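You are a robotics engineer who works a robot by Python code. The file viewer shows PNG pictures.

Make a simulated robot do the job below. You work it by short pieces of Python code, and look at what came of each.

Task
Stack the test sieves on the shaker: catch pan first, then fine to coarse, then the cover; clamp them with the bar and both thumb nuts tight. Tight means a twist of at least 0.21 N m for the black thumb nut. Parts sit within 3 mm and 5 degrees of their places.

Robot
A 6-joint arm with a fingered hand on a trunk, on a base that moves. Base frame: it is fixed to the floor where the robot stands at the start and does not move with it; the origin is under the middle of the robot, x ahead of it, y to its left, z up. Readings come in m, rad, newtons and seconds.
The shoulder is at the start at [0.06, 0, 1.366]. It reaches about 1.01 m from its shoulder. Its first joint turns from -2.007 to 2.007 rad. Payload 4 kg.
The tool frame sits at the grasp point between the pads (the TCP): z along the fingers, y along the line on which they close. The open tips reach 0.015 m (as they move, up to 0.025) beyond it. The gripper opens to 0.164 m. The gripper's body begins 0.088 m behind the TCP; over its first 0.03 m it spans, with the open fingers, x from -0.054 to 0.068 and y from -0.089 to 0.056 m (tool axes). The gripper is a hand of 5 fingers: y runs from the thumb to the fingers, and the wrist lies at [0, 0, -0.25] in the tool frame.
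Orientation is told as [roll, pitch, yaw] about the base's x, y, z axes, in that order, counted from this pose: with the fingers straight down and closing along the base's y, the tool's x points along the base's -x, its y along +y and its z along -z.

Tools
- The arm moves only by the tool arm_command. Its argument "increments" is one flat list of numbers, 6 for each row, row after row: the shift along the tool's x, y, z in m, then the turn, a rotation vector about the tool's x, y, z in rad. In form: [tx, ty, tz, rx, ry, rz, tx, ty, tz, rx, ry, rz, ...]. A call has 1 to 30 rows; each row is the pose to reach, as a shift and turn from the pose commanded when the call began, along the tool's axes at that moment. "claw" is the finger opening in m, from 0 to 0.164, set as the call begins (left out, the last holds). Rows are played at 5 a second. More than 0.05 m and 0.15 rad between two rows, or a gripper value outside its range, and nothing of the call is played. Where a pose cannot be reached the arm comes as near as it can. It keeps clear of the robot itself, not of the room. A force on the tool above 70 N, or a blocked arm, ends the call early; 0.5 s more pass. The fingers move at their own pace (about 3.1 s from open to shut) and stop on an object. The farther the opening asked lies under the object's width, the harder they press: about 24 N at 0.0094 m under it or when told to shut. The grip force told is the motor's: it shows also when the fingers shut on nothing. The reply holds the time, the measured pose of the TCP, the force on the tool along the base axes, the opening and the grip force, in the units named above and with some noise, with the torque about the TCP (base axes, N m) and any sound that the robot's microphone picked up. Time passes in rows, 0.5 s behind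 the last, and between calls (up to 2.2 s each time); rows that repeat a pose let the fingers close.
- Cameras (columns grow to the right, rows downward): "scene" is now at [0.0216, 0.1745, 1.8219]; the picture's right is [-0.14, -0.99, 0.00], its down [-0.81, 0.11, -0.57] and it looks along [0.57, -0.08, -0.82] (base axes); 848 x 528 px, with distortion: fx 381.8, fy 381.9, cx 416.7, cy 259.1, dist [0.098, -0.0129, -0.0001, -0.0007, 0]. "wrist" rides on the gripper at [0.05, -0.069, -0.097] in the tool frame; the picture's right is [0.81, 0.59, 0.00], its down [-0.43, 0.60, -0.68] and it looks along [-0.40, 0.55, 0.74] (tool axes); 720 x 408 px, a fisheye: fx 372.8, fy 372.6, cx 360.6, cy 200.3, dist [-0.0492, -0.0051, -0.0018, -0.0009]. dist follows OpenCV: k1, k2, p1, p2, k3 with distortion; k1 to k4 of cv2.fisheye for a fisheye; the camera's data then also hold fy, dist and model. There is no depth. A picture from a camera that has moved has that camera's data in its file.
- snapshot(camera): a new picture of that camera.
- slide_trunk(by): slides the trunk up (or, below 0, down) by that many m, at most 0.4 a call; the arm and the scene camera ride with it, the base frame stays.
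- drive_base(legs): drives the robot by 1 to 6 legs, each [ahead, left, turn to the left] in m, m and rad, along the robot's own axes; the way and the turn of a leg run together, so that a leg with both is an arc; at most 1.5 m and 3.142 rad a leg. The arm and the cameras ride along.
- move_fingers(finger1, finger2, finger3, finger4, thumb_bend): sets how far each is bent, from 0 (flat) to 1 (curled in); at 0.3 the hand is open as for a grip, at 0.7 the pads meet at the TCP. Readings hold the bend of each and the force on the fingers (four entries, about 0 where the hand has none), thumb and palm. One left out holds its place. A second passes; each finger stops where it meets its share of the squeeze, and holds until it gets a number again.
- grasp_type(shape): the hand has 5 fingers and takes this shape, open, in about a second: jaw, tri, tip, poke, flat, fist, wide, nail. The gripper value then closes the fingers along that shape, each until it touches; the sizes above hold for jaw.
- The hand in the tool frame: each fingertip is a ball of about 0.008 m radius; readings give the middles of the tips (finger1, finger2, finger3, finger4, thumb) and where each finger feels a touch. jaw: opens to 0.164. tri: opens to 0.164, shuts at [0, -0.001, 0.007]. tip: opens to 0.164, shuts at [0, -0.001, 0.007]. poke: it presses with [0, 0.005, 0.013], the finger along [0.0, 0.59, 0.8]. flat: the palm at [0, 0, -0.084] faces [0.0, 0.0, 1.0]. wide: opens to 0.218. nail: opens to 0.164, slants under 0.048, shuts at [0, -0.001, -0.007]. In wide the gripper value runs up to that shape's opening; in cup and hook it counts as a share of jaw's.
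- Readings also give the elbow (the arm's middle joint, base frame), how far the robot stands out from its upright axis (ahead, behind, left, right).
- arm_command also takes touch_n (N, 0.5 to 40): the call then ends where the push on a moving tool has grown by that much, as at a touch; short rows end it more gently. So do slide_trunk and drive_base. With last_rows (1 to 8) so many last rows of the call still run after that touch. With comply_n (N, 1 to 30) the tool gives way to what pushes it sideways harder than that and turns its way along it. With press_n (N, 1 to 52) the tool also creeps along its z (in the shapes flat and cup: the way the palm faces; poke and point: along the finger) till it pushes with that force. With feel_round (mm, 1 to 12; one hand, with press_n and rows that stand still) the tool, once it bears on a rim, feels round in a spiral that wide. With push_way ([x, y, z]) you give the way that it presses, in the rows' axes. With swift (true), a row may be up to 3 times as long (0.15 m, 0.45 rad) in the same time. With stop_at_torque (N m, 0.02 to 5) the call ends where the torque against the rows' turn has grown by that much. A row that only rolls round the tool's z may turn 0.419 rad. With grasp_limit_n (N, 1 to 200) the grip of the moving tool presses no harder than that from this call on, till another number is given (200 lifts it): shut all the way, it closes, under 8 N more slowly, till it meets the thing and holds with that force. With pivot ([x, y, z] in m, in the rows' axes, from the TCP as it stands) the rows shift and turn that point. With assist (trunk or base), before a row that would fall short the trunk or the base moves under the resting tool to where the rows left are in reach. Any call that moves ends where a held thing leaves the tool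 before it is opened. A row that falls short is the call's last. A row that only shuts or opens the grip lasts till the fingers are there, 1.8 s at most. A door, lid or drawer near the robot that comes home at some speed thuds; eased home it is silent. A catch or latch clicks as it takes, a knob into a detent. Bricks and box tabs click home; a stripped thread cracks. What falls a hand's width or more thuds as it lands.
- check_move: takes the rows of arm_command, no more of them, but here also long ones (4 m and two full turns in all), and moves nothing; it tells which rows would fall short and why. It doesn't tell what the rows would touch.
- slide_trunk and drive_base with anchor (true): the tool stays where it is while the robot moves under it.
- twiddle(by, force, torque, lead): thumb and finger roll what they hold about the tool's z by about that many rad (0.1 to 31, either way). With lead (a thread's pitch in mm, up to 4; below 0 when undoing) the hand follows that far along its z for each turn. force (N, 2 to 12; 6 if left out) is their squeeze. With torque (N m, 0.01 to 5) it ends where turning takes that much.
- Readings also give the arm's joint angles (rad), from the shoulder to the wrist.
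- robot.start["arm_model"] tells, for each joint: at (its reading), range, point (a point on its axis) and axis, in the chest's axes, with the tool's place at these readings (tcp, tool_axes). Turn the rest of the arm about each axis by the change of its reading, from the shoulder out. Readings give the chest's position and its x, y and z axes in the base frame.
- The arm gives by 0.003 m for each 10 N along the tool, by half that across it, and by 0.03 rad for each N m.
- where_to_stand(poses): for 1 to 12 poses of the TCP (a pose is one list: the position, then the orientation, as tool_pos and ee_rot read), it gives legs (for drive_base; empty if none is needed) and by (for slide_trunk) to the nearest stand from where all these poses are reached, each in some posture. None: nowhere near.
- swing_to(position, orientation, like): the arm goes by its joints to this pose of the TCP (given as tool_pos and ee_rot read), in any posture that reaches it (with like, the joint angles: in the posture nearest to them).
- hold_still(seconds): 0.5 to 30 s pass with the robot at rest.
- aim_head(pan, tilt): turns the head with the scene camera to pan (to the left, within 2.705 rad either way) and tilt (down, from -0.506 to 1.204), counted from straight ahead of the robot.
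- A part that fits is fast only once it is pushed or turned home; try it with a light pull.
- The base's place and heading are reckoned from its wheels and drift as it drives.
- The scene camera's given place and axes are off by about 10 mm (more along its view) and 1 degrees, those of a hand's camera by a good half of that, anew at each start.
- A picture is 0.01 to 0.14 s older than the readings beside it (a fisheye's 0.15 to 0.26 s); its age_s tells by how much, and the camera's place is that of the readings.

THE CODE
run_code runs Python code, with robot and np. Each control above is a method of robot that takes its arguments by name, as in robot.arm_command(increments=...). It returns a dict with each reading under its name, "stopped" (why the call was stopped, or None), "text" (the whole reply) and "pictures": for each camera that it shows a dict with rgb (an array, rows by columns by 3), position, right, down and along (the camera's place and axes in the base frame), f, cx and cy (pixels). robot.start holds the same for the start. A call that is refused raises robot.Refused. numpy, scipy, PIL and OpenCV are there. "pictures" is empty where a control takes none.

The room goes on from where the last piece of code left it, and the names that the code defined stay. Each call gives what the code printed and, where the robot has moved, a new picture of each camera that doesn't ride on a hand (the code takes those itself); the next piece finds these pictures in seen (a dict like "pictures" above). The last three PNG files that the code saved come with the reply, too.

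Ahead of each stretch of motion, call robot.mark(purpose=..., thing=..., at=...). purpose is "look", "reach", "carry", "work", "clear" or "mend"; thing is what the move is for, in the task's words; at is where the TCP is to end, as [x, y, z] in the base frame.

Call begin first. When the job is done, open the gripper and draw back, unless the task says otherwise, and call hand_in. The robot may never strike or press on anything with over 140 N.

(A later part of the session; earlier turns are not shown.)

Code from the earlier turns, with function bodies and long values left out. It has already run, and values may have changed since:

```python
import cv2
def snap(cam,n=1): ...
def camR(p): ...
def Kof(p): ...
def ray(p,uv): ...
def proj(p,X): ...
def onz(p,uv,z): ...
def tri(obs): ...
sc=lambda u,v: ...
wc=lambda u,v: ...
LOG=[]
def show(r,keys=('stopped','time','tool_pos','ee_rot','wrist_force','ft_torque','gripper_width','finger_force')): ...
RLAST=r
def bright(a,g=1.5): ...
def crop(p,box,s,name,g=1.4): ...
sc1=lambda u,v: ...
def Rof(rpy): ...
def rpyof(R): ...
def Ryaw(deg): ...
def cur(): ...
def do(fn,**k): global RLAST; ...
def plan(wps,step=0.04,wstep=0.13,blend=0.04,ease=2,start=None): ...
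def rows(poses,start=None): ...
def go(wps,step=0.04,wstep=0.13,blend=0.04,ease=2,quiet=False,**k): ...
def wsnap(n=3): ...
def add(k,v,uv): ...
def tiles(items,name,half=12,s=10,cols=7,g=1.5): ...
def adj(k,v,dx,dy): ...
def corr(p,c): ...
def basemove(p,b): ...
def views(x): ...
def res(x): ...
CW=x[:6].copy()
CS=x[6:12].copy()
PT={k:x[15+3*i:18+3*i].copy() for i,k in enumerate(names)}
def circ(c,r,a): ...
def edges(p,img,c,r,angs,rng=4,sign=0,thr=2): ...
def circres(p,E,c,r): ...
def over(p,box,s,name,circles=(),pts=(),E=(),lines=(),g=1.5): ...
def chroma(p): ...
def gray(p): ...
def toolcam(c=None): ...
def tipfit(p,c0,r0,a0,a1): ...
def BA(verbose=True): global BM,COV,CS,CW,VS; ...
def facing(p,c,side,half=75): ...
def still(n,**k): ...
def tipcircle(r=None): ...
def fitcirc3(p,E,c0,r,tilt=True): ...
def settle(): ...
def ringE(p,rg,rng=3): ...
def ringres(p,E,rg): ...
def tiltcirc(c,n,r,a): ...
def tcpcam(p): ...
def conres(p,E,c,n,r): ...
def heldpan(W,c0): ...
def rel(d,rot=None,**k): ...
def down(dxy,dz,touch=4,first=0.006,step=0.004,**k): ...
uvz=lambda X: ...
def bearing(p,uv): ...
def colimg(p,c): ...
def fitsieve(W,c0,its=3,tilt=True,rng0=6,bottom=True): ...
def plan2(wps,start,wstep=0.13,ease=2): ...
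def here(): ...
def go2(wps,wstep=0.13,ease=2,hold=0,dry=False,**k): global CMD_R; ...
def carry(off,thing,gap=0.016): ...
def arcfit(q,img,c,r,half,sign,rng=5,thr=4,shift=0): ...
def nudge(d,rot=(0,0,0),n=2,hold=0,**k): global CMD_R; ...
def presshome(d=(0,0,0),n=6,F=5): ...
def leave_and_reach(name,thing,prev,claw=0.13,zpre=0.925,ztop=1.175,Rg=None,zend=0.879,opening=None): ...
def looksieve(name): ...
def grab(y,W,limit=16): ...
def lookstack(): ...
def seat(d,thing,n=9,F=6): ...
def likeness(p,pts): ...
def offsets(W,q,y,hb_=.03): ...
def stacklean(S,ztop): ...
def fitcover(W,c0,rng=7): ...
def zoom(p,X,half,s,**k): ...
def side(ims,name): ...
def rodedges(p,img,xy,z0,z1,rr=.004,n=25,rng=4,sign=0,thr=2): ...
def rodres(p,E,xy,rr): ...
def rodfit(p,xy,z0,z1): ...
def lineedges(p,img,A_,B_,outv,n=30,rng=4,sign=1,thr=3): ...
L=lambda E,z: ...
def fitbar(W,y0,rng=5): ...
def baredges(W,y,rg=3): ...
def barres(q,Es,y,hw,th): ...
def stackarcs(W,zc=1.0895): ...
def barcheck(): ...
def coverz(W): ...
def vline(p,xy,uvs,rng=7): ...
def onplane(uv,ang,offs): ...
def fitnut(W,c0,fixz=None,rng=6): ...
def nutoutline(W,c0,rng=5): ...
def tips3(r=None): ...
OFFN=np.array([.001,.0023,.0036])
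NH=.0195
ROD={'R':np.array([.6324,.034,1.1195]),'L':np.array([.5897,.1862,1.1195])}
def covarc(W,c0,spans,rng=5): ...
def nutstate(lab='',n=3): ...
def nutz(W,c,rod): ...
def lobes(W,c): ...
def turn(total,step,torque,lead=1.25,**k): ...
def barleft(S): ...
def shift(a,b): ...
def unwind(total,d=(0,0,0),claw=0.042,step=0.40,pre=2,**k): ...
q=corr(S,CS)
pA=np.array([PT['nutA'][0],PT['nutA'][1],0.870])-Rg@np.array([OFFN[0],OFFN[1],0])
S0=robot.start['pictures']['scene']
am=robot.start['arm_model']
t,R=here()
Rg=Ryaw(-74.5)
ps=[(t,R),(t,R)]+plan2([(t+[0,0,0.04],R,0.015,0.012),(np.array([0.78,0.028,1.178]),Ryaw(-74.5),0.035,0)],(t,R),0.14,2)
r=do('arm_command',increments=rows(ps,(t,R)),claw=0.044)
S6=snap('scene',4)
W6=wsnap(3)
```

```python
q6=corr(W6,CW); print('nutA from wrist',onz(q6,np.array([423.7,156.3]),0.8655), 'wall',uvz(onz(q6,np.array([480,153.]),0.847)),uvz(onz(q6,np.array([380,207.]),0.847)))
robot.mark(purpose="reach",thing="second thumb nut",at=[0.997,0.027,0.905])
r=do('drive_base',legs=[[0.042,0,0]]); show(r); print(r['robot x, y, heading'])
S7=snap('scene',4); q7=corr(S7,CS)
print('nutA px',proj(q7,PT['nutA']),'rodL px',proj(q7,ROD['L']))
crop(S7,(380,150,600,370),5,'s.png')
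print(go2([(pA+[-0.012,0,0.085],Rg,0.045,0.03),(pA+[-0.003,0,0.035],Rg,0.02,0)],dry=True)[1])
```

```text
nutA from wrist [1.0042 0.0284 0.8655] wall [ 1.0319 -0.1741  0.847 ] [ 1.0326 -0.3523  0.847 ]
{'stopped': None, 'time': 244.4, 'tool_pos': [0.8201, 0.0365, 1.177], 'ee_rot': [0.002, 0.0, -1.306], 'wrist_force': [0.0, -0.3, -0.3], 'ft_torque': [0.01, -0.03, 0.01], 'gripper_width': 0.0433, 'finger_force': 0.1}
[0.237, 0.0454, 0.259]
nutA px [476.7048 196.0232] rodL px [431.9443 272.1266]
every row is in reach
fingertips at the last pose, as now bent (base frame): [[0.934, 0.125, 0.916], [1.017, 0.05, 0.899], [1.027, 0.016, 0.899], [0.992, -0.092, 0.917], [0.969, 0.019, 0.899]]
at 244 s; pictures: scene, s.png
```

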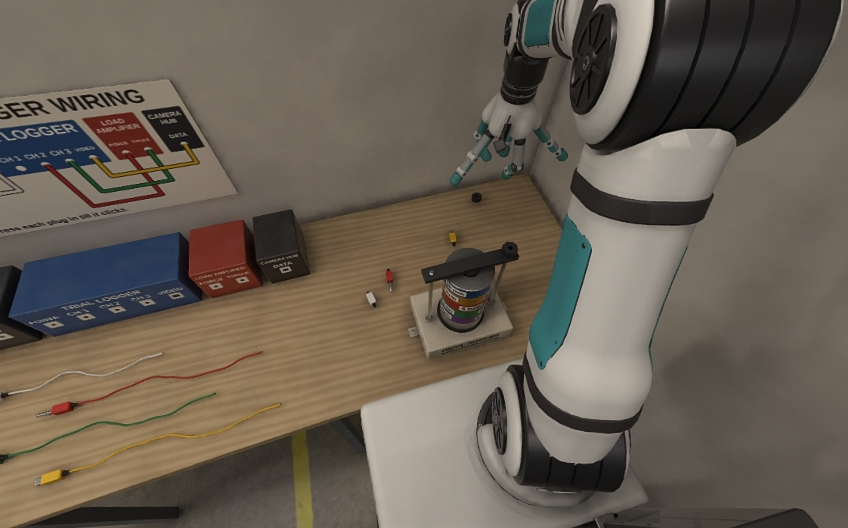

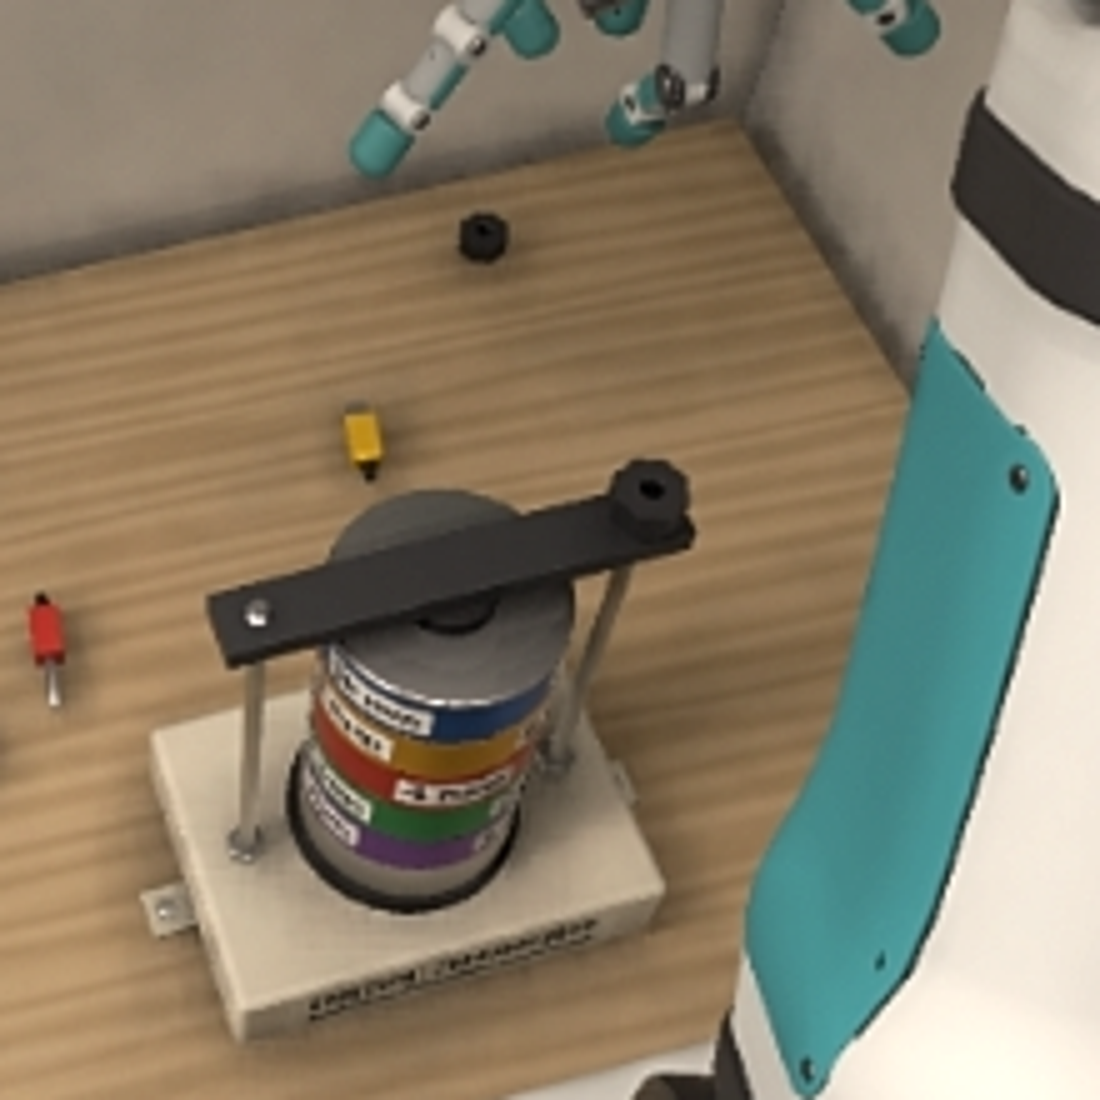

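```python
r=go2([(pA+[-0.014,0,0.085],Rg,0.045,0.03),(pA+[-0.002,0,0.033],Rg,0.018,0)],hold=1)
print(r['elbow'],r['chest position'],r['joint angles'])
W8=wsnap(3); t8,R8=tcpcam(W8)
cA,rh,res,E,q8=fitnut(W8,np.array([1.004,0.0285,0.8655]),rng=8); print(cA,rh,res,'tcp',t8,rpyof(R8),'in tool',R8.T@(cA-t8))
over(q8,(220,0,520,260),3,'w.png',circles=[(cA,0.015),(cA,rh)],E=E,g=1.6)
```

```text
{'stopped': None, 'time': 247.7, 'tool_pos': [0.9981, 0.027, 0.9059], 'ee_rot': [0.002, 0.002, -1.306], 'wrist_force': [-0.1, -0.4, 0.4], 'ft_torque': [0.01, 0.03, 0.01], 'gripper_width': 0.0433, 'finger_force': 0.1}
   ["joints allow a turn about the tool's z of: [3.316, -2.618]"]
[0.6448, 0.0448, 1.3605] [0.2453, 0.0476, 1.2748] [0.312, 1.222, 0.0, 0.965, 0.003, 0.951, -0.319]
[1.0039 0.0302 0.8655] 0.004723688330648548 0.28 tcp [0.9996 0.028  0.9065] [ 0.002   0.0019 -1.3064] in tool [0.0009 0.0046 0.0411]
at 248 s; pictures: scene, w.png
```

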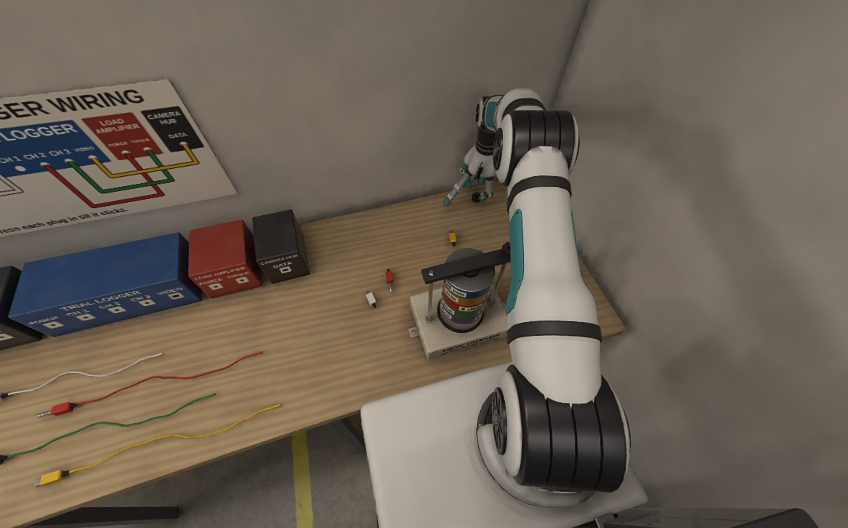

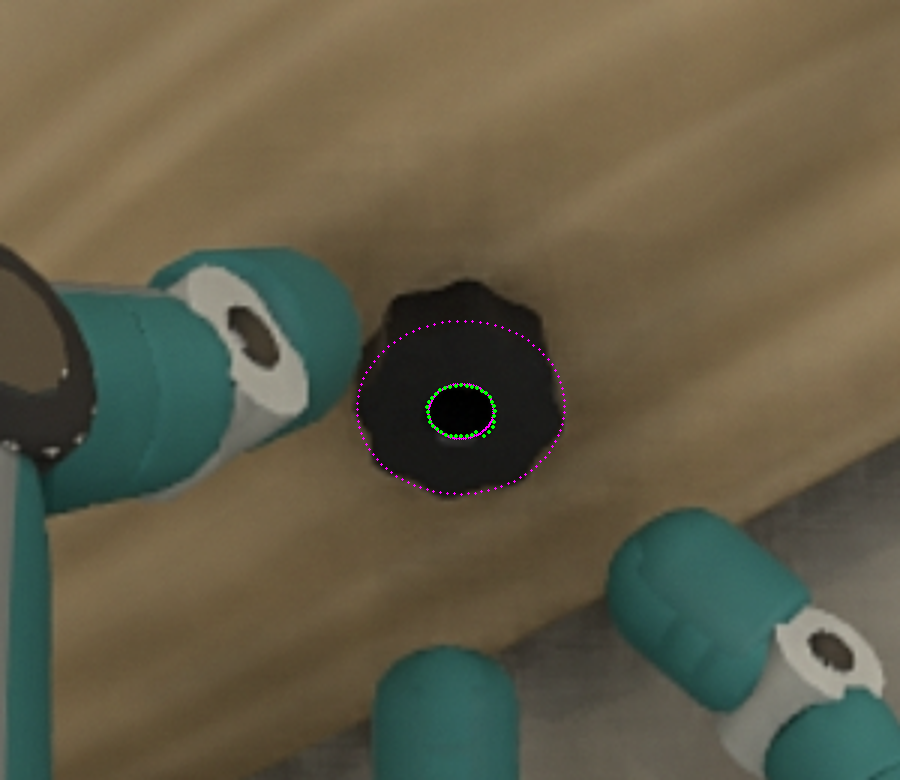

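```python
pg=cA-R8@OFFN+[0,0,0.0005]; print(pg)
robot.mark(purpose="reach",thing="second thumb nut",at=[float(x) for x in pg])
r=go2([(pg,Rg,0.012,0)],hold=1)
W9=wsnap(2); t9,R9=tcpcam(W9); c9,rh,res,E,q9=fitnut(W9,cA,rng=7); print('tcp',t9,'nut in tool',R9.T@(c9-t9),rh,res)
d=R9.T@(c9-t9)-OFFN
if np.hypot(d[0],d[1])<0.003 and abs(d[2])<0.003 and not r['stopped']:
    dd=[float(d[0]),float(d[1]),float(np.clip(d[2]-0.0005,-0.002,0.0015))]
    r=do('arm_command',increments=([x*0.6 for x in dd]+[0,0,0])+(dd+[0,0,0])*3,claw=0.012,grasp_limit_n=8); show(r); print(r['finger forces'])
    if r['finger_force']<6:
        r=still(1); show(r); print(r['finger forces'])
    W10,c10,E10,qt10=nutstate('gripped'); print(tips3())
    over(qt10,(220,40,520,300),3,'w.png',circles=[(c10,0.015)],E=E10,g=1.6)
```

```text
[1.0019 0.0286 0.8696]
{'stopped': None, 'time': 249.1, 'tool_pos': [1.0018, 0.0274, 0.8674], 'ee_rot': [0.0, 0.002, -1.306], 'wrist_force': [0.0, 0.2, -0.1], 'ft_torque': [0.0, -0.04, 0.02], 'gripper_width': 0.0433, 'finger_force': 0.0}
   ["joints allow a turn about the tool's z of: [3.316, -2.618]"]
tcp [1.0013 0.0285 0.8676] nut in tool [ 0.0024 -0.0012  0.0021] 0.004456834082534459 0.41
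at 249 s; pictures: scene
```

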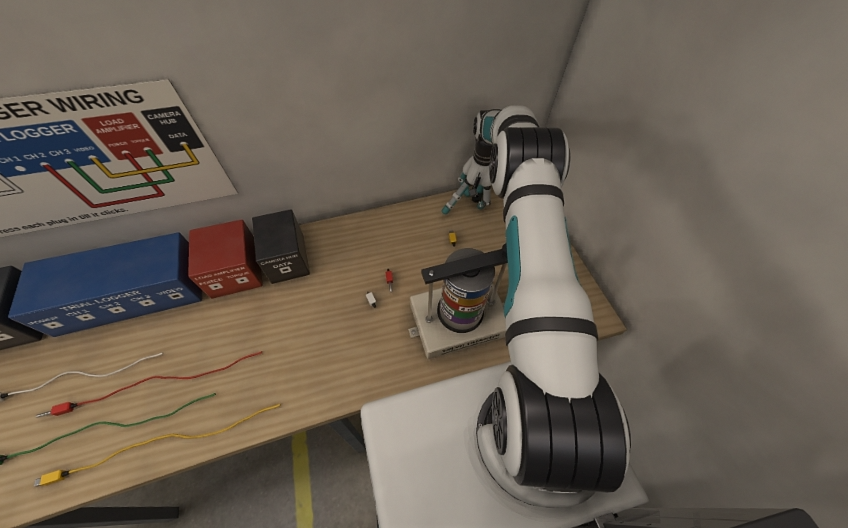

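```python
W9=wsnap(4); print(W9.get('age_s')); t9,R9=tcpcam(W9)
c,rh,E,qt=nutoutline(W9,np.array([0.002,0,0.0036]),7); print(c,rh,t9)
over(qt,(220,40,520,300),3,'w.png',circles=[(c,0.015)],E=E,g=1.6)
for z in (0.002,0.0036,0.005,0.007):
    c,rh,E,qt=nutoutline(W9,np.array([0.002,0,z]),7); print(z,c,rh)
print(RLAST['fingertips'])
```

```text
0.248
[ 0.0016 -0.0001  0.0036] 0.004572535973202805 [1.0013 0.0285 0.8676]
0.002 [ 0.0024 -0.0013  0.002 ] 0.004506154079961989
0.0036 [ 0.0016 -0.0001  0.0036] 0.004572535973202805
0.005 [0.0009 0.0008 0.005 ] 0.0046365804151846665
0.007 [0.     0.0023 0.007 ] 0.004717854290477829
[[0.1117, -0.0357, -0.0108], [0.0183, 0.0245, 0.0073], [-0.0175, 0.0248, 0.0065], [-0.1133, -0.0376, -0.0109], [-0.0001, -0.0302, 0.0072]]
at 249 s; pictures: w.png
```

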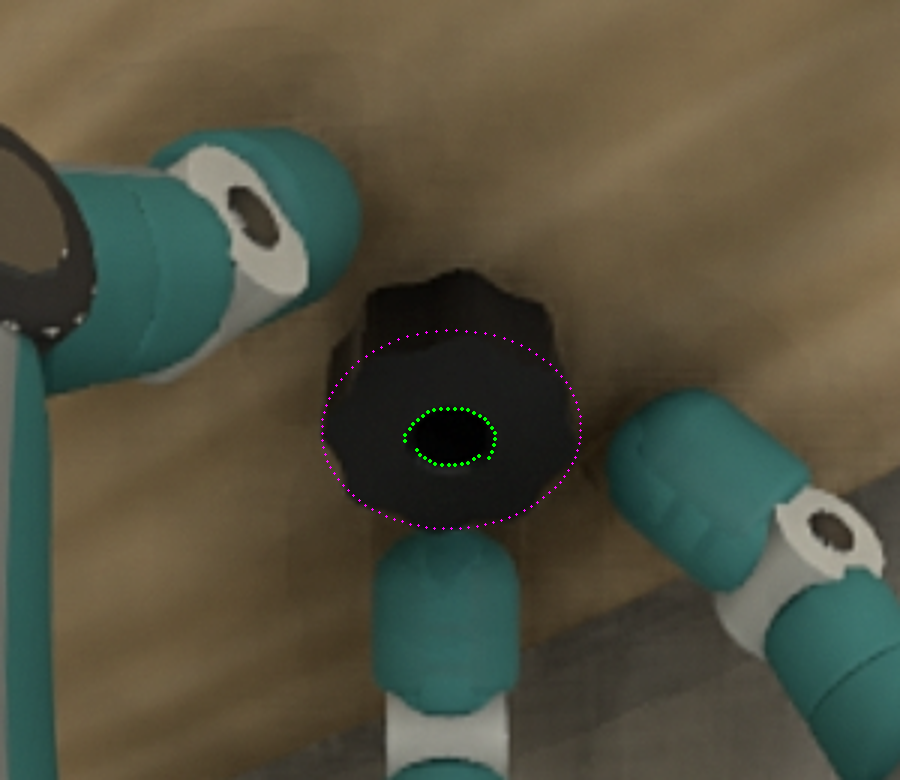

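```python
dd=[0,-0.0006,-0.001]
r=do('arm_command',increments=([x*0.6 for x in dd]+[0,0,0])+(dd+[0,0,0])*3,claw=0.012,grasp_limit_n=8); show(r); print(r['finger forces'])
if r['finger_force']<6:
    r=still(1); show(r); print(r['finger forces'])
W10,c10,E10,qt10=nutstate('gripped'); print(tips3())
over(qt10,(220,40,520,300),3,'w.png',circles=[(c10,0.015)],E=E10,g=1.6)
for i,l in enumerate(LOG[-45:]):
    k={a:(b if a!='increments' else (len(b)//6,np.round(b[-6:],4).tolist())) for a,b in l[1].items()}
    print(l[0],k,l[2].get('time'),l[2].get('tool_pos'),l[2].get('ee_rot'),l[2].get('wrist_force'),l[2].get('stopped'))
```

```text
{'stopped': None, 'time': 251.2, 'tool_pos': [1.0003, 0.027, 0.8676], 'ee_rot': [0.002, 0.002, -1.306], 'wrist_force': [-0.1, 0.5, 0.3], 'ft_torque': [0.0, 0.02, 0.03], 'gripper_width': 0.0241, 'finger_force': 8.0}
   ['mean force: [0.16, 0.04, -0.13]', 'touch: [-, [0.0097, 0.0111, 0.0067], [-0.01, 0.0113, 0.0066], -, [0.0, -0.0152, 0.0072]]', "joints allow a turn about the tool's z of: [3.316, -2.618]"]
[0.0, 5.1, 4.9, 0.0, 8.7, 0.0]
gripped tcp [0.9996 0.0273 0.8685] [ 0.0011  0.0022 -1.3057] nut [-0.0007  0.0022  0.0036] 0.0047
[0.0002 0.0001 0.0199]
arm_command {'increments': (3, [0.0, 0.0, 0.0, 0.0, 0.0, 0.0]), 'press_n': 3} 121.9 [0.5355, 0.3114, 0.8659] [0.001, -0.001, -1.301] [0.3, -1.0, 2.4] None
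arm_command {'increments': (2, [0.0, 0.0, 0.0, 0.0, 0.0, 0.0]), 'claw': 0.08, 'grasp_limit_n': 10} 123.5 [0.5358, 0.3115, 0.8662] [0.003, -0.001, -1.301] [1.2, -0.1, 2.6] None
arm_command {'increments': (5, [0.0, 0.0, -0.022, 0.0, 0.0, 0.0])} 124.8 [0.5342, 0.3093, 0.8866] [0.003, 0.001, -1.301] [-0.5, -0.1, -1.1] None
arm_command {'increments': (17, [-0.2142, 0.0223, -0.2237, 0.0, 0.0, 0.0])} 128.6 [0.6128, 0.1089, 1.1097] [0.001, 0.001, -1.301] [0.3, -0.6, -1.2] None
hold_still {'seconds': 0.5} 129.1 [0.6126, 0.109, 1.1101] [0.003, 0.001, -1.301] [0.4, -0.2, -0.8] None
arm_command {'increments': (10, [-0.0004, 0.0008, 0.0, 0.0, 0.0, 0.0]), 'press_n': 4, 'comply_n': 1.5} 131.4 [0.6143, 0.1104, 1.0997] [0.006, 0.003, -1.301] [0.5, -0.4, 1.2] None
grasp_type {'shape': 'tri'} 132.3 [0.6134, 0.1098, 1.0978] [0.004, 0.003, -1.301] [0.3, -0.2, 0.0] None
hold_still {'seconds': 0.5} 132.8 [0.6135, 0.1098, 1.0979] [0.004, 0.003, -1.301] [0.7, 0.1, 1.1] None
arm_command {'increments': (4, [0.0, 0.0, -0.0614, 0.0, 0.0, 0.0])} 134.1 [0.614, 0.1105, 1.1593] [0.004, 0.003, -1.301] [0.1, 0.4, 0.1] None
hold_still {'seconds': 0.5} 134.6 [0.6141, 0.1105, 1.1591] [0.004, 0.003, -1.301] [-0.1, 0.4, -0.8] None
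arm_command {'increments': (16, [-0.1249, 0.2505, 0.2631, 0.0, 0.0, 1.5158]), 'claw': 0.048} 139.0 [0.889, 0.0565, 0.8979] [0.0, 0.0, -2.816] [0.0, 0.4, 0.3] None
hold_still {'seconds': 0.5} 139.5 [0.889, 0.0567, 0.8975] [0.0, 0.0, -2.816] [-0.2, 0.1, 0.2] None
arm_command {'increments': (5, [-0.0053, -0.0024, 0.0286, 0.0, 0.0, 0.0035])} 140.8 [0.8826, 0.0583, 0.8688] [0.0, 0.0, -2.816] [-0.1, 0.2, -0.7] None
arm_command {'increments': (7, [0.0, 0.0, 0.0, 0.0, 0.0, 0.0]), 'press_n': 3} 142.7 [0.8827, 0.0567, 0.8662] [0.001, 0.002, -2.816] [0.9, -0.1, 3.8] None
arm_command {'increments': (2, [0.0, 0.0, 0.0, 0.0, 0.0, 0.0]), 'claw': 0.012, 'grasp_limit_n': 12} 144.1 [0.883, 0.0565, 0.8652] [0.0, 0.002, -2.816] [1.2, -0.3, 2.2] None
arm_command {'increments': (20, [-0.2398, -0.1355, -0.2727, 0.0, 0.0, -1.5298])} 148.4 [0.6107, 0.1096, 1.1387] [-0.001, 0.0, -1.294] [0.1, -0.5, 2.8] None
hold_still {'seconds': 0.5} 148.9 [0.6106, 0.1095, 1.1388] [-0.001, 0.0, -1.294] [0.9, -0.4, 1.7] None
arm_command {'increments': (2, [-0.0014, 0.0034, 0.003, 0.0, 0.0, -0.004])} 150.3 [0.6144, 0.1094, 1.1322] [-0.001, 0.001, -1.287] [-2.9, 0.5, -2.0] None
hold_still {'seconds': 0.5} 150.8 [0.6144, 0.1094, 1.1323] [-0.001, 0.001, -1.287] [-1.3, -0.3, -0.8] None
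arm_command {'increments': (13, [0.0001, -0.0009, 0.0, 0.0, 0.0, 0.0]), 'press_n': 5, 'comply_n': 1.5} 153.6 [0.6147, 0.1083, 1.1192] [0.001, 0.001, -1.287] [-1.9, -0.4, 3.7] None
arm_command {'increments': (7, [0.0004, -0.0008, 0.0, 0.0, 0.0, 0.0]), 'press_n': 7, 'comply_n': 1.0} 155.2 [0.6144, 0.1083, 1.1188] [0.003, 0.001, -1.286] [0.6, -0.1, 6.0] None
grasp_type {'shape': 'tip'} 156.1 [0.6132, 0.1081, 1.1153] [0.001, 0.001, -1.286] [0.1, -1.0, 1.1] None
arm_command {'increments': (18, [-0.3298, 0.1555, 0.2171, 0.0, 0.0, 1.5848]), 'claw': 0.042} 161.0 [0.8542, -0.1628, 0.8977] [-0.008, 0.002, -2.869] [0.0, -0.9, 0.8] None
hold_still {'seconds': 0.5} 161.6 [0.8543, -0.1628, 0.8978] [-0.008, 0.002, -2.869] [-0.8, -0.4, 0.5] None
arm_command {'increments': (7, [-0.0014, 0.0073, 0.0294, 0.0, 0.0, 0.0]), 'touch_n': 4} 163.3 [0.853, -0.171, 0.8691] [-0.008, 0.0, -2.869] [0.2, -0.9, 0.3] None
arm_command {'increments': (2, [0.0, 0.0, 0.0, 0.0, 0.0, 0.0]), 'claw': 0.012, 'grasp_limit_n': 8} 164.8 [0.853, -0.1713, 0.8688] [-0.008, 0.002, -2.869] [-0.7, 0.6, 0.2] None
arm_command {'increments': (17, [-0.1603, -0.2595, -0.2882, -0.005, -0.002, 0.0])} 169.2 [0.6333, 0.0351, 1.1567] [-0.001, 0.0, -2.868] [0.9, -0.5, -0.8] None
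hold_still {'seconds': 0.5} 169.7 [0.6328, 0.0347, 1.1557] [-0.001, 0.0, -2.869] [-0.2, -0.3, -0.8] None
arm_command {'increments': (4, [-0.0017, -0.0006, 0.0105, 0.0, 0.0, 0.0])} 170.8 [0.6296, 0.0363, 1.1467] [-0.001, 0.0, -2.869] [-0.7, 0.1, 0.1] None
arm_command {'increments': (8, [0.0, 0.0, 0.0, 0.0, 0.0, 0.0]), 'press_n': 3, 'comply_n': 1} 172.7 [0.6304, 0.0361, 1.1386] [0.001, 0.001, -2.869] [0.9, -0.8, 2.0] None
arm_command {'increments': (10, [0.0, 0.0, 0.0, 0.0, 0.0, 1.6]), 'press_n': 3, 'pivot': [0.0006243504261702203, 0.0015805471542472002, 0.0], 'stop_at_torque': 0.15} 175.0 [0.6331, 0.0367, 1.1366] [0.004, 0.003, 1.812] [-0.7, 0.7, 2.6] None
twiddle {'by': 6.3, 'force': 6, 'torque': 0.1, 'lead': 1.25} 220.4 [0.6319, 0.0346, 1.1351] [0.01, -0.003, -1.342] [0.1, -0.3, -0.5] None
arm_command {'increments': (2, [-0.001, 0.0015, 0.0, 0.0, 0.0, 0.0]), 'claw': 0.012, 'grasp_limit_n': 7} 221.3 [0.6315, 0.0333, 1.1333] [0.008, -0.003, -1.342] [-0.8, -0.3, -0.5] None
arm_command {'increments': (14, [0.0, 0.0, 0.0006, 0.0, 0.0, 3.05]), 'stop_at_torque': 0.08} 224.6 [0.6304, 0.034, 1.1324] [-0.01, 0.002, 1.883] [-2.5, 1.4, 1.8] None
hold_still {'seconds': 0.5} 225.1 [0.6304, 0.0341, 1.1323] [-0.011, 0.003, 1.889] [-2.4, 2.2, 1.3] None
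arm_command {'increments': (5, [0.0, 0.0, -0.002, 0.0, 0.0, 0.0])} 226.1 [0.6308, 0.0354, 1.134] [-0.009, 0.003, 1.889] [-1.4, 0.8, -1.6] None
arm_command {'increments': (17, [-0.001, 0.0003, 0.0015, 0.0, 0.0, -5.6]), 'claw': 0.042} 231.0 [0.6304, 0.0357, 1.1343] [-0.013, -0.005, 1.209] [-0.9, -0.2, 0.0] None
arm_command {'increments': (3, [-0.001, -0.0005, 0.0008, 0.0, 0.0, 0.0]), 'claw': 0.012, 'grasp_limit_n': 10} 232.7 [0.6321, 0.035, 1.1344] [-0.011, -0.005, 1.203] [-1.1, -1.9, -0.2] None
arm_command {'increments': (21, [0.0, 0.0, 0.0009, 0.0, 0.0, 5.55]), 'stop_at_torque': 0.12} 236.3 [0.6305, 0.0345, 1.1327] [0.007, 0.007, -2.542] [-0.8, -1.2, 2.1] stopped in row 16: the torque grew by the amount asked; the commanded pose is now the measured one
arm_command {'increments': (20, [0.0, 0.0, 0.0, 0.0, 0.0, 0.625]), 'claw': 0.01, 'grasp_limit_n': 20, 'stop_at_torque': 0.14} 238.1 [0.6301, 0.0343, 1.1327] [0.003, 0.001, -2.633] [-2.1, 0.7, 0.1] stopped in row 6: the torque grew by the amount asked; the commanded pose is now the measured one
arm_command {'increments': (16, [0.1258, 0.0794, -0.044, 0.0033, 0.0028, -1.3325]), 'claw': 0.044} 242.9 [0.7785, 0.0249, 1.1781] [0.002, 0.002, -1.306] [0.9, 0.2, -0.4] None
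drive_base {'legs': [[0.042, 0, 0]]} 244.4 [0.8201, 0.0365, 1.177] [0.002, 0.0, -1.306] [0.0, -0.3, -0.3] None
arm_command {'increments': (12, [-0.0565, 0.1702, 0.2738, 0.0, 0.0, 0.0])} 247.7 [0.9981, 0.027, 0.9059] [0.002, 0.002, -1.306] [-0.1, -0.4, 0.4] None
arm_command {'increments': (6, [-0.0, 0.0024, 0.037, 0.0, 0.0, 0.0])} 249.1 [1.0018, 0.0274, 0.8674] [0.0, 0.002, -1.306] [0.0, 0.2, -0.1] None
arm_command {'increments': (4, [0.0, -0.0006, -0.001, 0.0, 0.0, 0.0]), 'claw': 0.012, 'grasp_limit_n': 8} 251.2 [1.0003, 0.027, 0.8676] [0.002, 0.002, -1.306] [-0.1, 0.5, 0.3] None
at 251 s; pictures: scene, w.png
```

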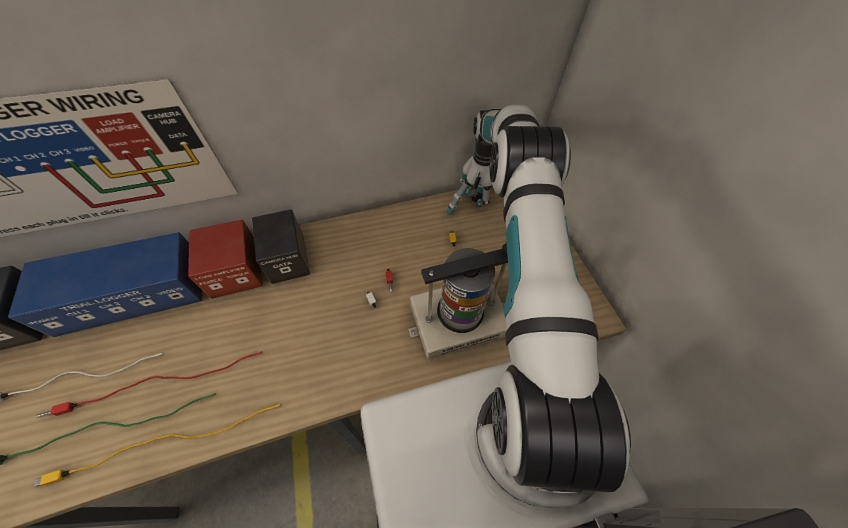

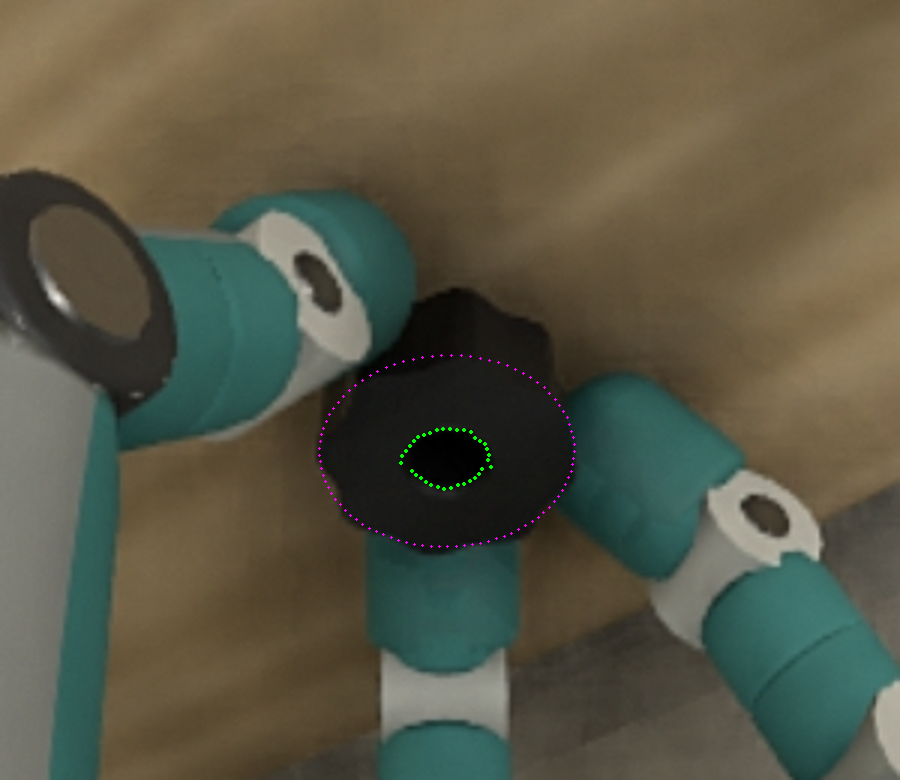

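```python
RL=Ryaw(84); OFFA=np.array([-0.0004,0.0018,0.003])
pH=np.array([ROD['L'][0],ROD['L'][1],1.1195+0.022+NH])-RL@OFFA
t,R=here(); print(pH)
wps=[(t+[-0.004,0,0.04],Rg,0.018,0.015),(np.array([0.765,0.135,1.176]),Ryaw(28),0.045,0.05),(pH,RL,0.03,0)]
ps,txt=go2(wps,wstep=0.14,hold=2,dry=True); print(len(ps),txt)
for p,Rr in ps[::2]:
    f=np.array(RLAST['fingertips'])@Rr.T+p
    print(np.round(p,3),round(np.degrees(rpyof(Rr)[2])),'max u',round(max(uvz(x)[0] for x in f)+.008,3),'d nutB',round(min(np.linalg.norm(x-[0.632,0.034,1.13]) for x in f),3))
if txt.startswith('every row') and len(ps)<=30:
    robot.mark(purpose="carry",thing="second thumb nut",at=[float(x) for x in pH])
    r=go2(wps,wstep=0.14,hold=2); print(r['finger forces'],r['joint angles'])
    W11,c11,E11,qt11=nutstate('hover'); q11=corr(W11,CW); S11=snap('scene',4); s11=corr(S11,CS)
    t11,R11=tcpcam(W11); N11=t11+R11@c11
    over(q11,(220,20,520,280),4,'w.png',circles=[(N11,0.015),(ROD['L'],0.004)],g=1.6)
    im,box=zoom(s11,ROD['L']+[0,0,.02],40,12,circles=[(N11,0.015),(ROD['L'],0.004)]); im.save('s.png'); print(box)
```

```text
[0.5914 0.1856 1.164 ]
26 every row is in reach
fingertips at the last pose, as now bent (base frame): [[0.613, 0.092, 1.16], [0.576, 0.177, 1.156], [0.579, 0.201, 1.156], [0.633, 0.276, 1.159], [0.613, 0.185, 1.156]]
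[0.999 0.027 0.875] -74 max u 0.994 d nutB 0.412
[0.994 0.028 0.907] -74 max u 0.99 d nutB 0.389
[0.962 0.043 0.948] -59 max u 0.964 d nutB 0.324
[0.926 0.06  0.989] -44 max u 0.937 d nutB 0.26
[0.891 0.076 1.03 ] -28 max u 0.932 d nutB 0.201
[0.855 0.093 1.071] -12 max u 0.924 d nutB 0.148
[0.82  0.109 1.112] 4 max u 0.911 d nutB 0.106
[0.784 0.126 1.151] 19 max u 0.89 d nutB 0.083
[0.742 0.141 1.171] 35 max u 0.857 d nutB 0.07
[0.694 0.156 1.171] 51 max u 0.811 d nutB 0.056
[0.645 0.17  1.168] 67 max u 0.757 d nutB 0.052
[0.601 0.183 1.165] 81 max u 0.702 d nutB 0.063
[0.591 0.186 1.164] 84 max u 0.69 d nutB 0.067
{'stopped': None, 'time': 257.1, 'tool_pos': [0.5924, 0.1877, 1.162], 'ee_rot': [-0.003, 0.0, 1.458], 'wrist_force': [-0.3, -0.4, -0.6], 'ft_torque': [-0.02, 0.02, -0.03], 'gripper_width': 0.0236, 'finger_force': 8.0}
   ['mean force: [-0.15, 0.32, -0.3]', 'touch: [-, [0.0092, 0.0108, 0.0073], [-0.0098, 0.0116, 0.0062], -, [-0.0009, -0.0154, 0.0071]]', "joints allow a turn about the tool's z of: [5.585, -0.349]"]
[0.0, 4.6, 4.3, 0.0, 8.0, 0.0] [-0.138, -0.185, 0.0, 2.416, 0.0, 0.908, -2.632]
hover tcp [0.5944 0.1859 1.1613] [-0.0023 -0.0012  1.4591] nut [-0.0015  0.0032  0.0036] 0.0052
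(392, 226, 472, 306)
at 257 s; pictures: scene, w.png, s.png
```

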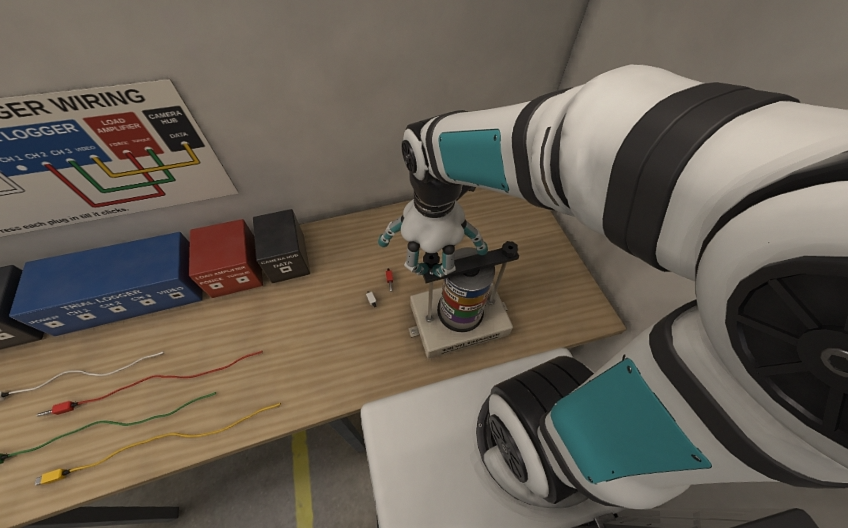

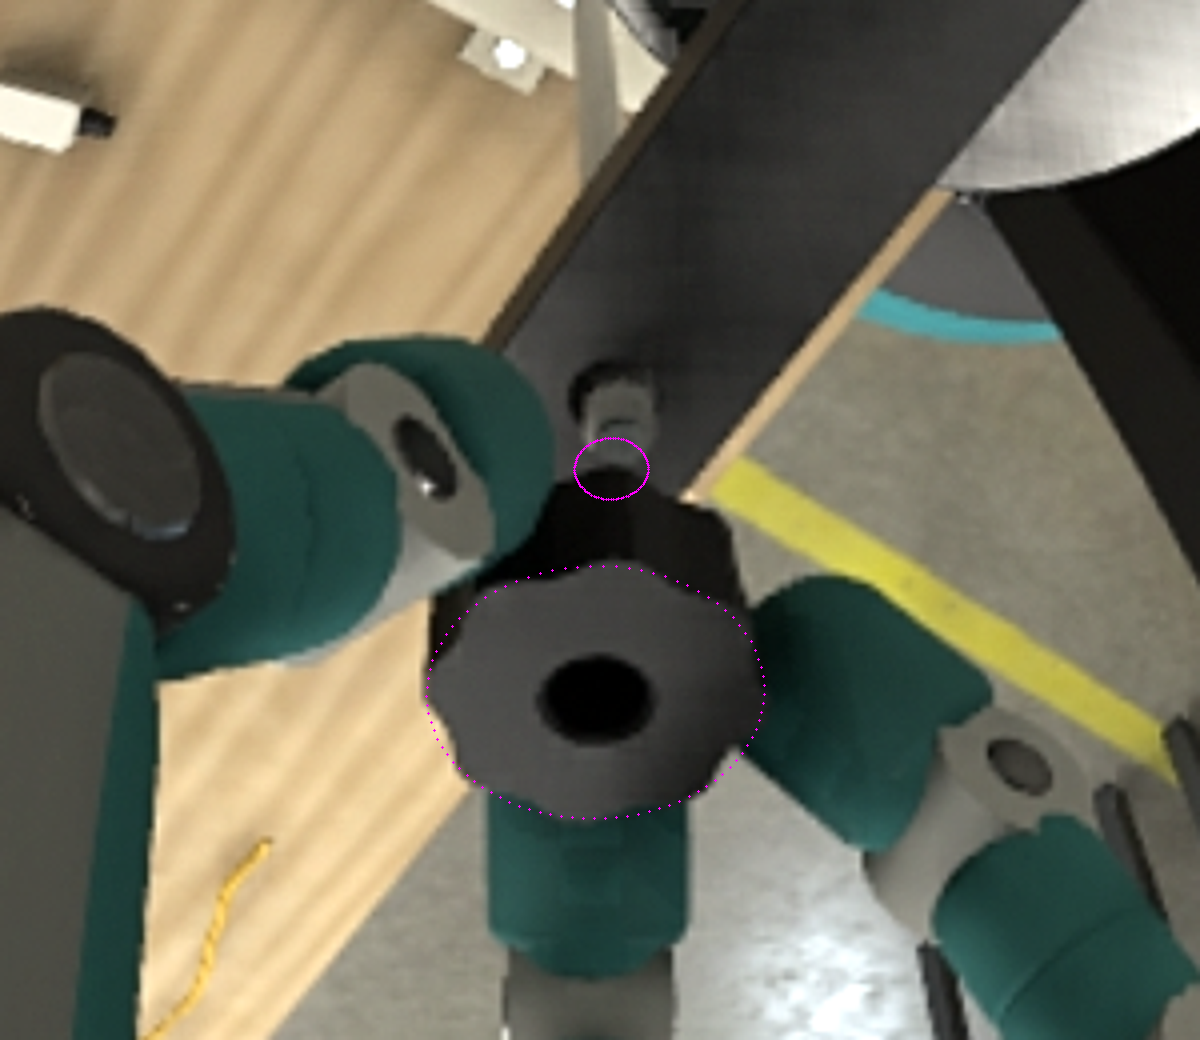

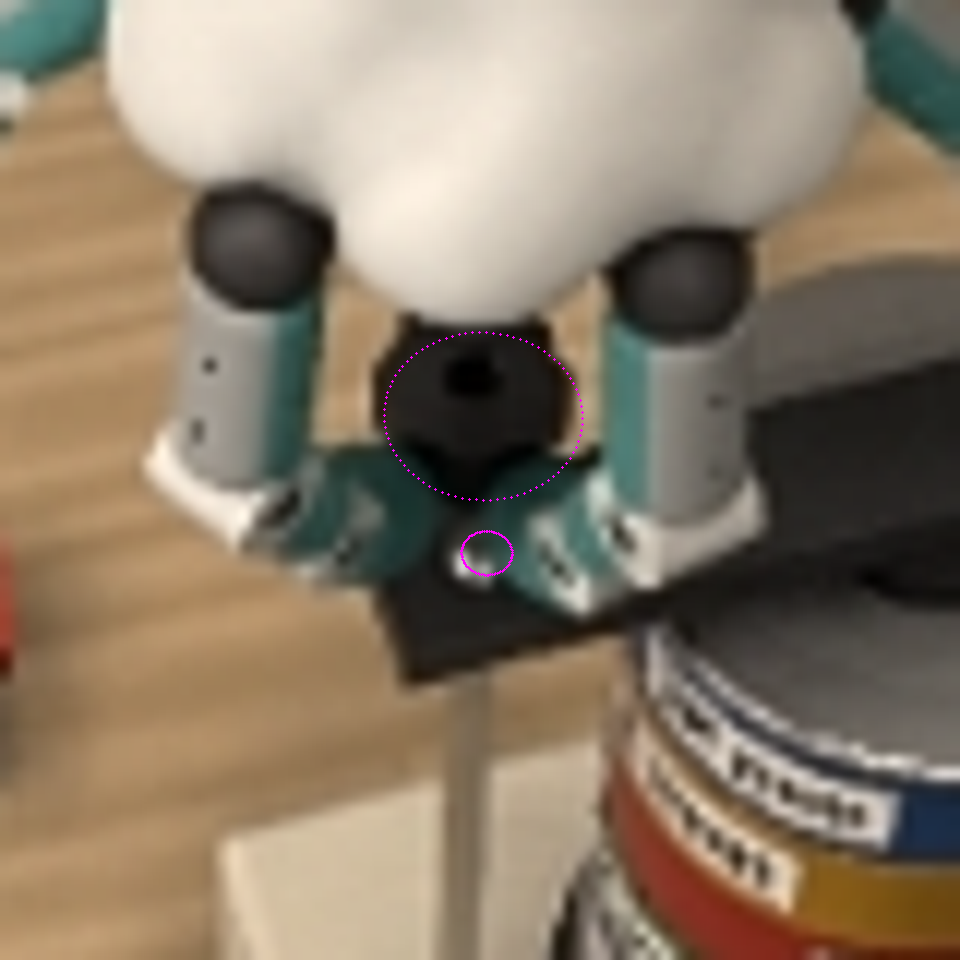

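```python
S11=snap('scene',10); s11=corr(S11,CS); W11=wsnap(6); q11=corr(W11,CW); t11,R11=tcpcam(W11)
c11,rh,E11,qt11=nutoutline(W11,OFFN,7); uw=proj(qt11,c11); print('nut px wrist',uw,rh)
G=gray(S11)
print(np.round(G[253:263,427:437]).astype(int))
S7g=gray(S7); print(np.round(S7g[268:277,427:437]).astype(int))
print('scene shift',shift(gray(S7)[300:360,410:520].astype(np.float32),G[300:360,410:520].astype(np.float32)))
crop(W11,(345,95,405,155),14,'w.png',1.8)
```

```text
nut px wrist [368.5857 195.122 ] 0.005206328011589928
[[20 20 29 35 33 32 22 18 14 10]
 [19 19 17 18 17 16 17 16 17 14]
 [22 23 21 13  9 10 20 19 18 16]
 [24 22  8  0  0  2 21 20 17 17]
 [23 21  4  0  1  2  8 18 18 18]
 [24 23  8  1  1  2 10 19 18 18]
 [22 22 19 15 12 12 16 18 17 17]
 [22 20 18 16 15 15 15 17 16 16]
 [21 20 17 15 15 15 15 17 15 15]
 [17 18 18 14 14 14 16 17 16 14]]
[[ 37  35  37  37  38  37  38  39  39  39]
 [ 39  40  37  37  43  41  37  38  38  39]
 [ 39  37  39  59  71  67  48  36  37  38]
 [ 40  38  59  74  72  75  53  38  37  38]
 [ 39  34  67 100  69  63  46  28  37  37]
 [ 39  37  96 170 131 120  46  27  36  38]
 [ 40  36  51 160 176 155  50  34  37  38]
 [ 41  39  33  43  41  41  33  36  37  39]
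 [ 42  41  40  36  36  36  39  39  39  40]]
scene shift [ 0.0551 -0.4027]
at 257 s; pictures: w.png
```

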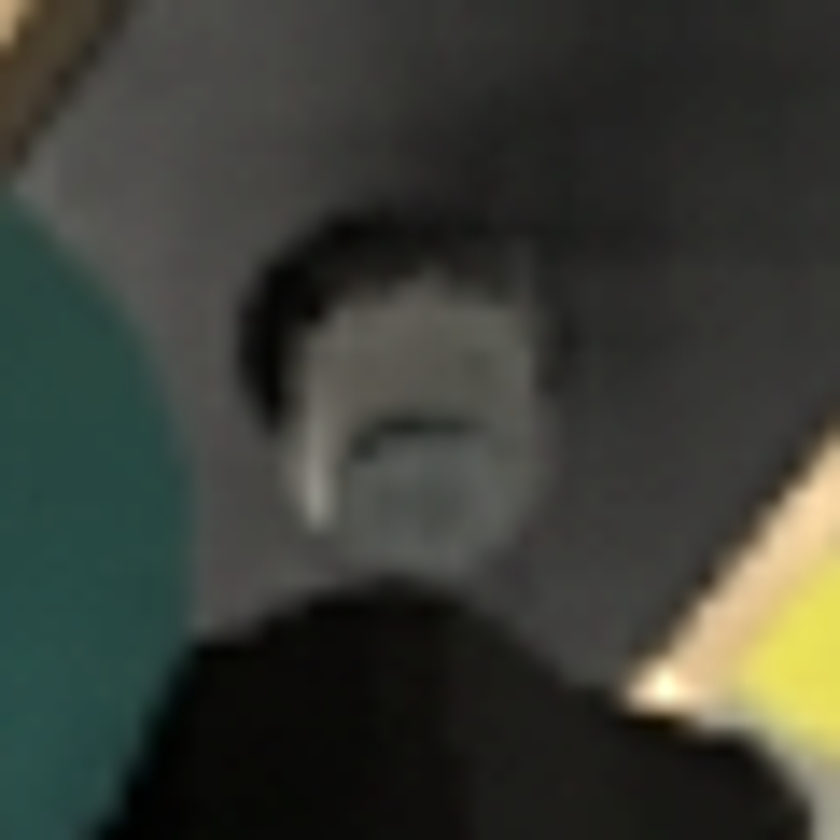

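```python
P=G[254:261,428:436]; w=np.clip(16-P,0,None); yy,xx=np.mgrid[254:261,428:436]; un=np.array([(w*xx).sum()/w.sum(),(w*yy).sum()/w.sum()]); print(un)
Nn,e1=tri([(q11,uw),(s11,un)]); Tt,e2=tri([(q11,np.array([374.3,130.6])),(s11,np.array([431.35,270.9]))])
print('nut',Nn,e1,'tool',R11.T@(Nn-t11)); print('tip',Tt,e2); print('diff',Tt-Nn)
# bearings only
def bearing(p,uv):
    d=ray(p,uv); return np.array(p['position'])[:2],d[:2]/np.linalg.norm(d[:2])
def cross2(a,b):
    s=np.linalg.solve(np.c_[a[1],-b[1]],b[0]-a[0]); return a[0]+s[0]*a[1]
nb=cross2(bearing(q11,uw),bearing(s11,un)); tb=cross2(bearing(q11,np.array([374.3,130.6])),bearing(s11,np.array([431.35,270.9]))); print('bearings',nb,tb,tb-nb)
# wrist only, with known heights
for zt in (1.1195,1.1215,1.1235):
    print(zt,'tip',onz(q11,np.array([374.3,130.6]),zt))
for zn in (-0.001,0.001,0.0036):
    print(zn,'nut',onz(q11,uw,t11[2]-zn))
print('rod below bar, wrist',rodfit(q11,Tt[:2],0.95,1.05)[:4])
print('rod below bar, scene',rodfit(s11,Tt[:2],1.0,1.08)[:4])
print(t11,RLAST['tool_pos'])
```

```text
[430.9088 256.9837]
nut [0.5946 0.1876 1.1616] [array([-5.6,  2.2]), array([1. , 0.5])] tool [-0.0017  0.     -0.0003]
tip [0.5914 0.1859 1.1179] [array([-3.9,  1.6]), array([0.9, 0.4])]
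diff [-0.0032 -0.0017 -0.0437]
bearings [0.589  0.1899] [0.5859 0.1881] [-0.0031 -0.0018]
1.1195 tip [0.5916 0.1834 1.1195]
1.1215 tip [0.5926 0.1827 1.1215]
1.1235 tip [0.5936 0.1819 1.1235]
-0.001 nut [0.5945 0.1851 1.1623]
0.001 nut [0.5932 0.1863 1.1603]
0.0036 nut [0.5914 0.1878 1.1577]
rod below bar, wrist (array([0.0014, 0.0039]), array([-0.6442, -0.7648]), np.float64(0.37), 40)
rod below bar, scene (array([0.0016, 0.0039]), array([0.0854, 0.9963]), np.float64(0.11), 46)
[0.5944 0.1859 1.1613] [0.5924, 0.1877, 1.162]
at 257 s; pictures: none, as the robot has not moved
```

```python
robot.mark(purpose="carry",thing="second thumb nut",at=[0.5905,0.186,1.138])
CMD_R=RL
d=np.array([-0.0032,-0.0016,-0.0175]); Rc=R11
inc=[]
for sxy,sz in [(0.6,0.3),(1,0.7),(1,1),(1,1),(1,1)]:
    inc+=[*map(float,Rc.T@np.array([d[0]*sxy,d[1]*sxy,d[2]*sz])),0,0,0]
r=do('arm_command',increments=inc); show(r)
def nutrod(zs=(0.95,1.05)):
    S=snap('scene',10); s=corr(S,CS); W=wsnap(6); q=corr(W,CW); t,R=tcpcam(W)
    c,rh,E,qt=nutoutline(W,OFFN,7); uw=proj(qt,c)
    G=gray(S); u0=proj(s,t+[0,0,0.001]); x0,y0=int(round(u0[0])),int(round(u0[1]))
    Gs=cv2.GaussianBlur(G.astype(np.float32),(0,0),1.0); sub=Gs[y0-4:y0+3,x0-4:x0+4]; iy,ix=np.unravel_index(np.argmin(sub),sub.shape); y0+=iy-4; x0+=ix-4
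    P=G[y0-3:y0+4,x0-3:x0+4]; w=np.clip(np.percentile(P,60)-2-P,0,None); yy,xx=np.mgrid[y0-3:y0+4,x0-3:x0+4]; un=np.array([(w*xx).sum()/w.sum(),(w*yy).sum()/w.sum()])
    fw=rodfit(q,Tt[:2],*zs); fs=rodfit(s,Tt[:2],1.0,1.08)
    def off(p,uv,f):
        o,dv=bearing(p,uv); X=o+dv*((Tt[:2]-o)@dv); return f[0][0]-(X-Tt[:2])@f[1]
    ow,os_=off(q,uw,fw),off(s,un,fs)
    dxy=np.linalg.solve(np.array([fw[1],fs[1]]),[ow,os_])
    print('tcp',t,'nut',c,'un',un,'rod-nut across wrist',round(ow,4),'across scene',round(os_,4),'dxy',dxy, fw[0],fs[0])
    return W,S,q,s,c
W12,S12,q12,s12,c12=nutrod()
crop(W12,(270,40,470,260),4,'w.png',1.6); crop(S12,(392,226,472,306),10,'s.png',1.6)
```

```text
{'stopped': None, 'time': 258.2, 'tool_pos': [0.5895, 0.185, 1.1447], 'ee_rot': [-0.003, 0.0, 1.458], 'wrist_force': [0.1, 0.5, -0.4], 'ft_torque': [-0.03, 0.0, 0.02], 'gripper_width': 0.0236, 'finger_force': 8.6}
   ['mean force: [0.04, -0.43, -0.04]', 'touch: [-, [0.0087, 0.0108, 0.0067], [-0.0103, 0.0108, 0.0071], -, [-0.0012, -0.0148, 0.0077]]', "joints allow a turn about the tool's z of: [5.585, -0.349]"]
tcp [0.5911 0.1843 1.1455] nut [-0.0015  0.0032  0.0036] un [431.1632 263.4687] rod-nut across wrist -0.0004 across scene -0.0012 dxy [ 0.0022 -0.0014] [0.0015 0.0045] [0.0016 0.0038]
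at 258 s; pictures: scene, w.png, s.png
```

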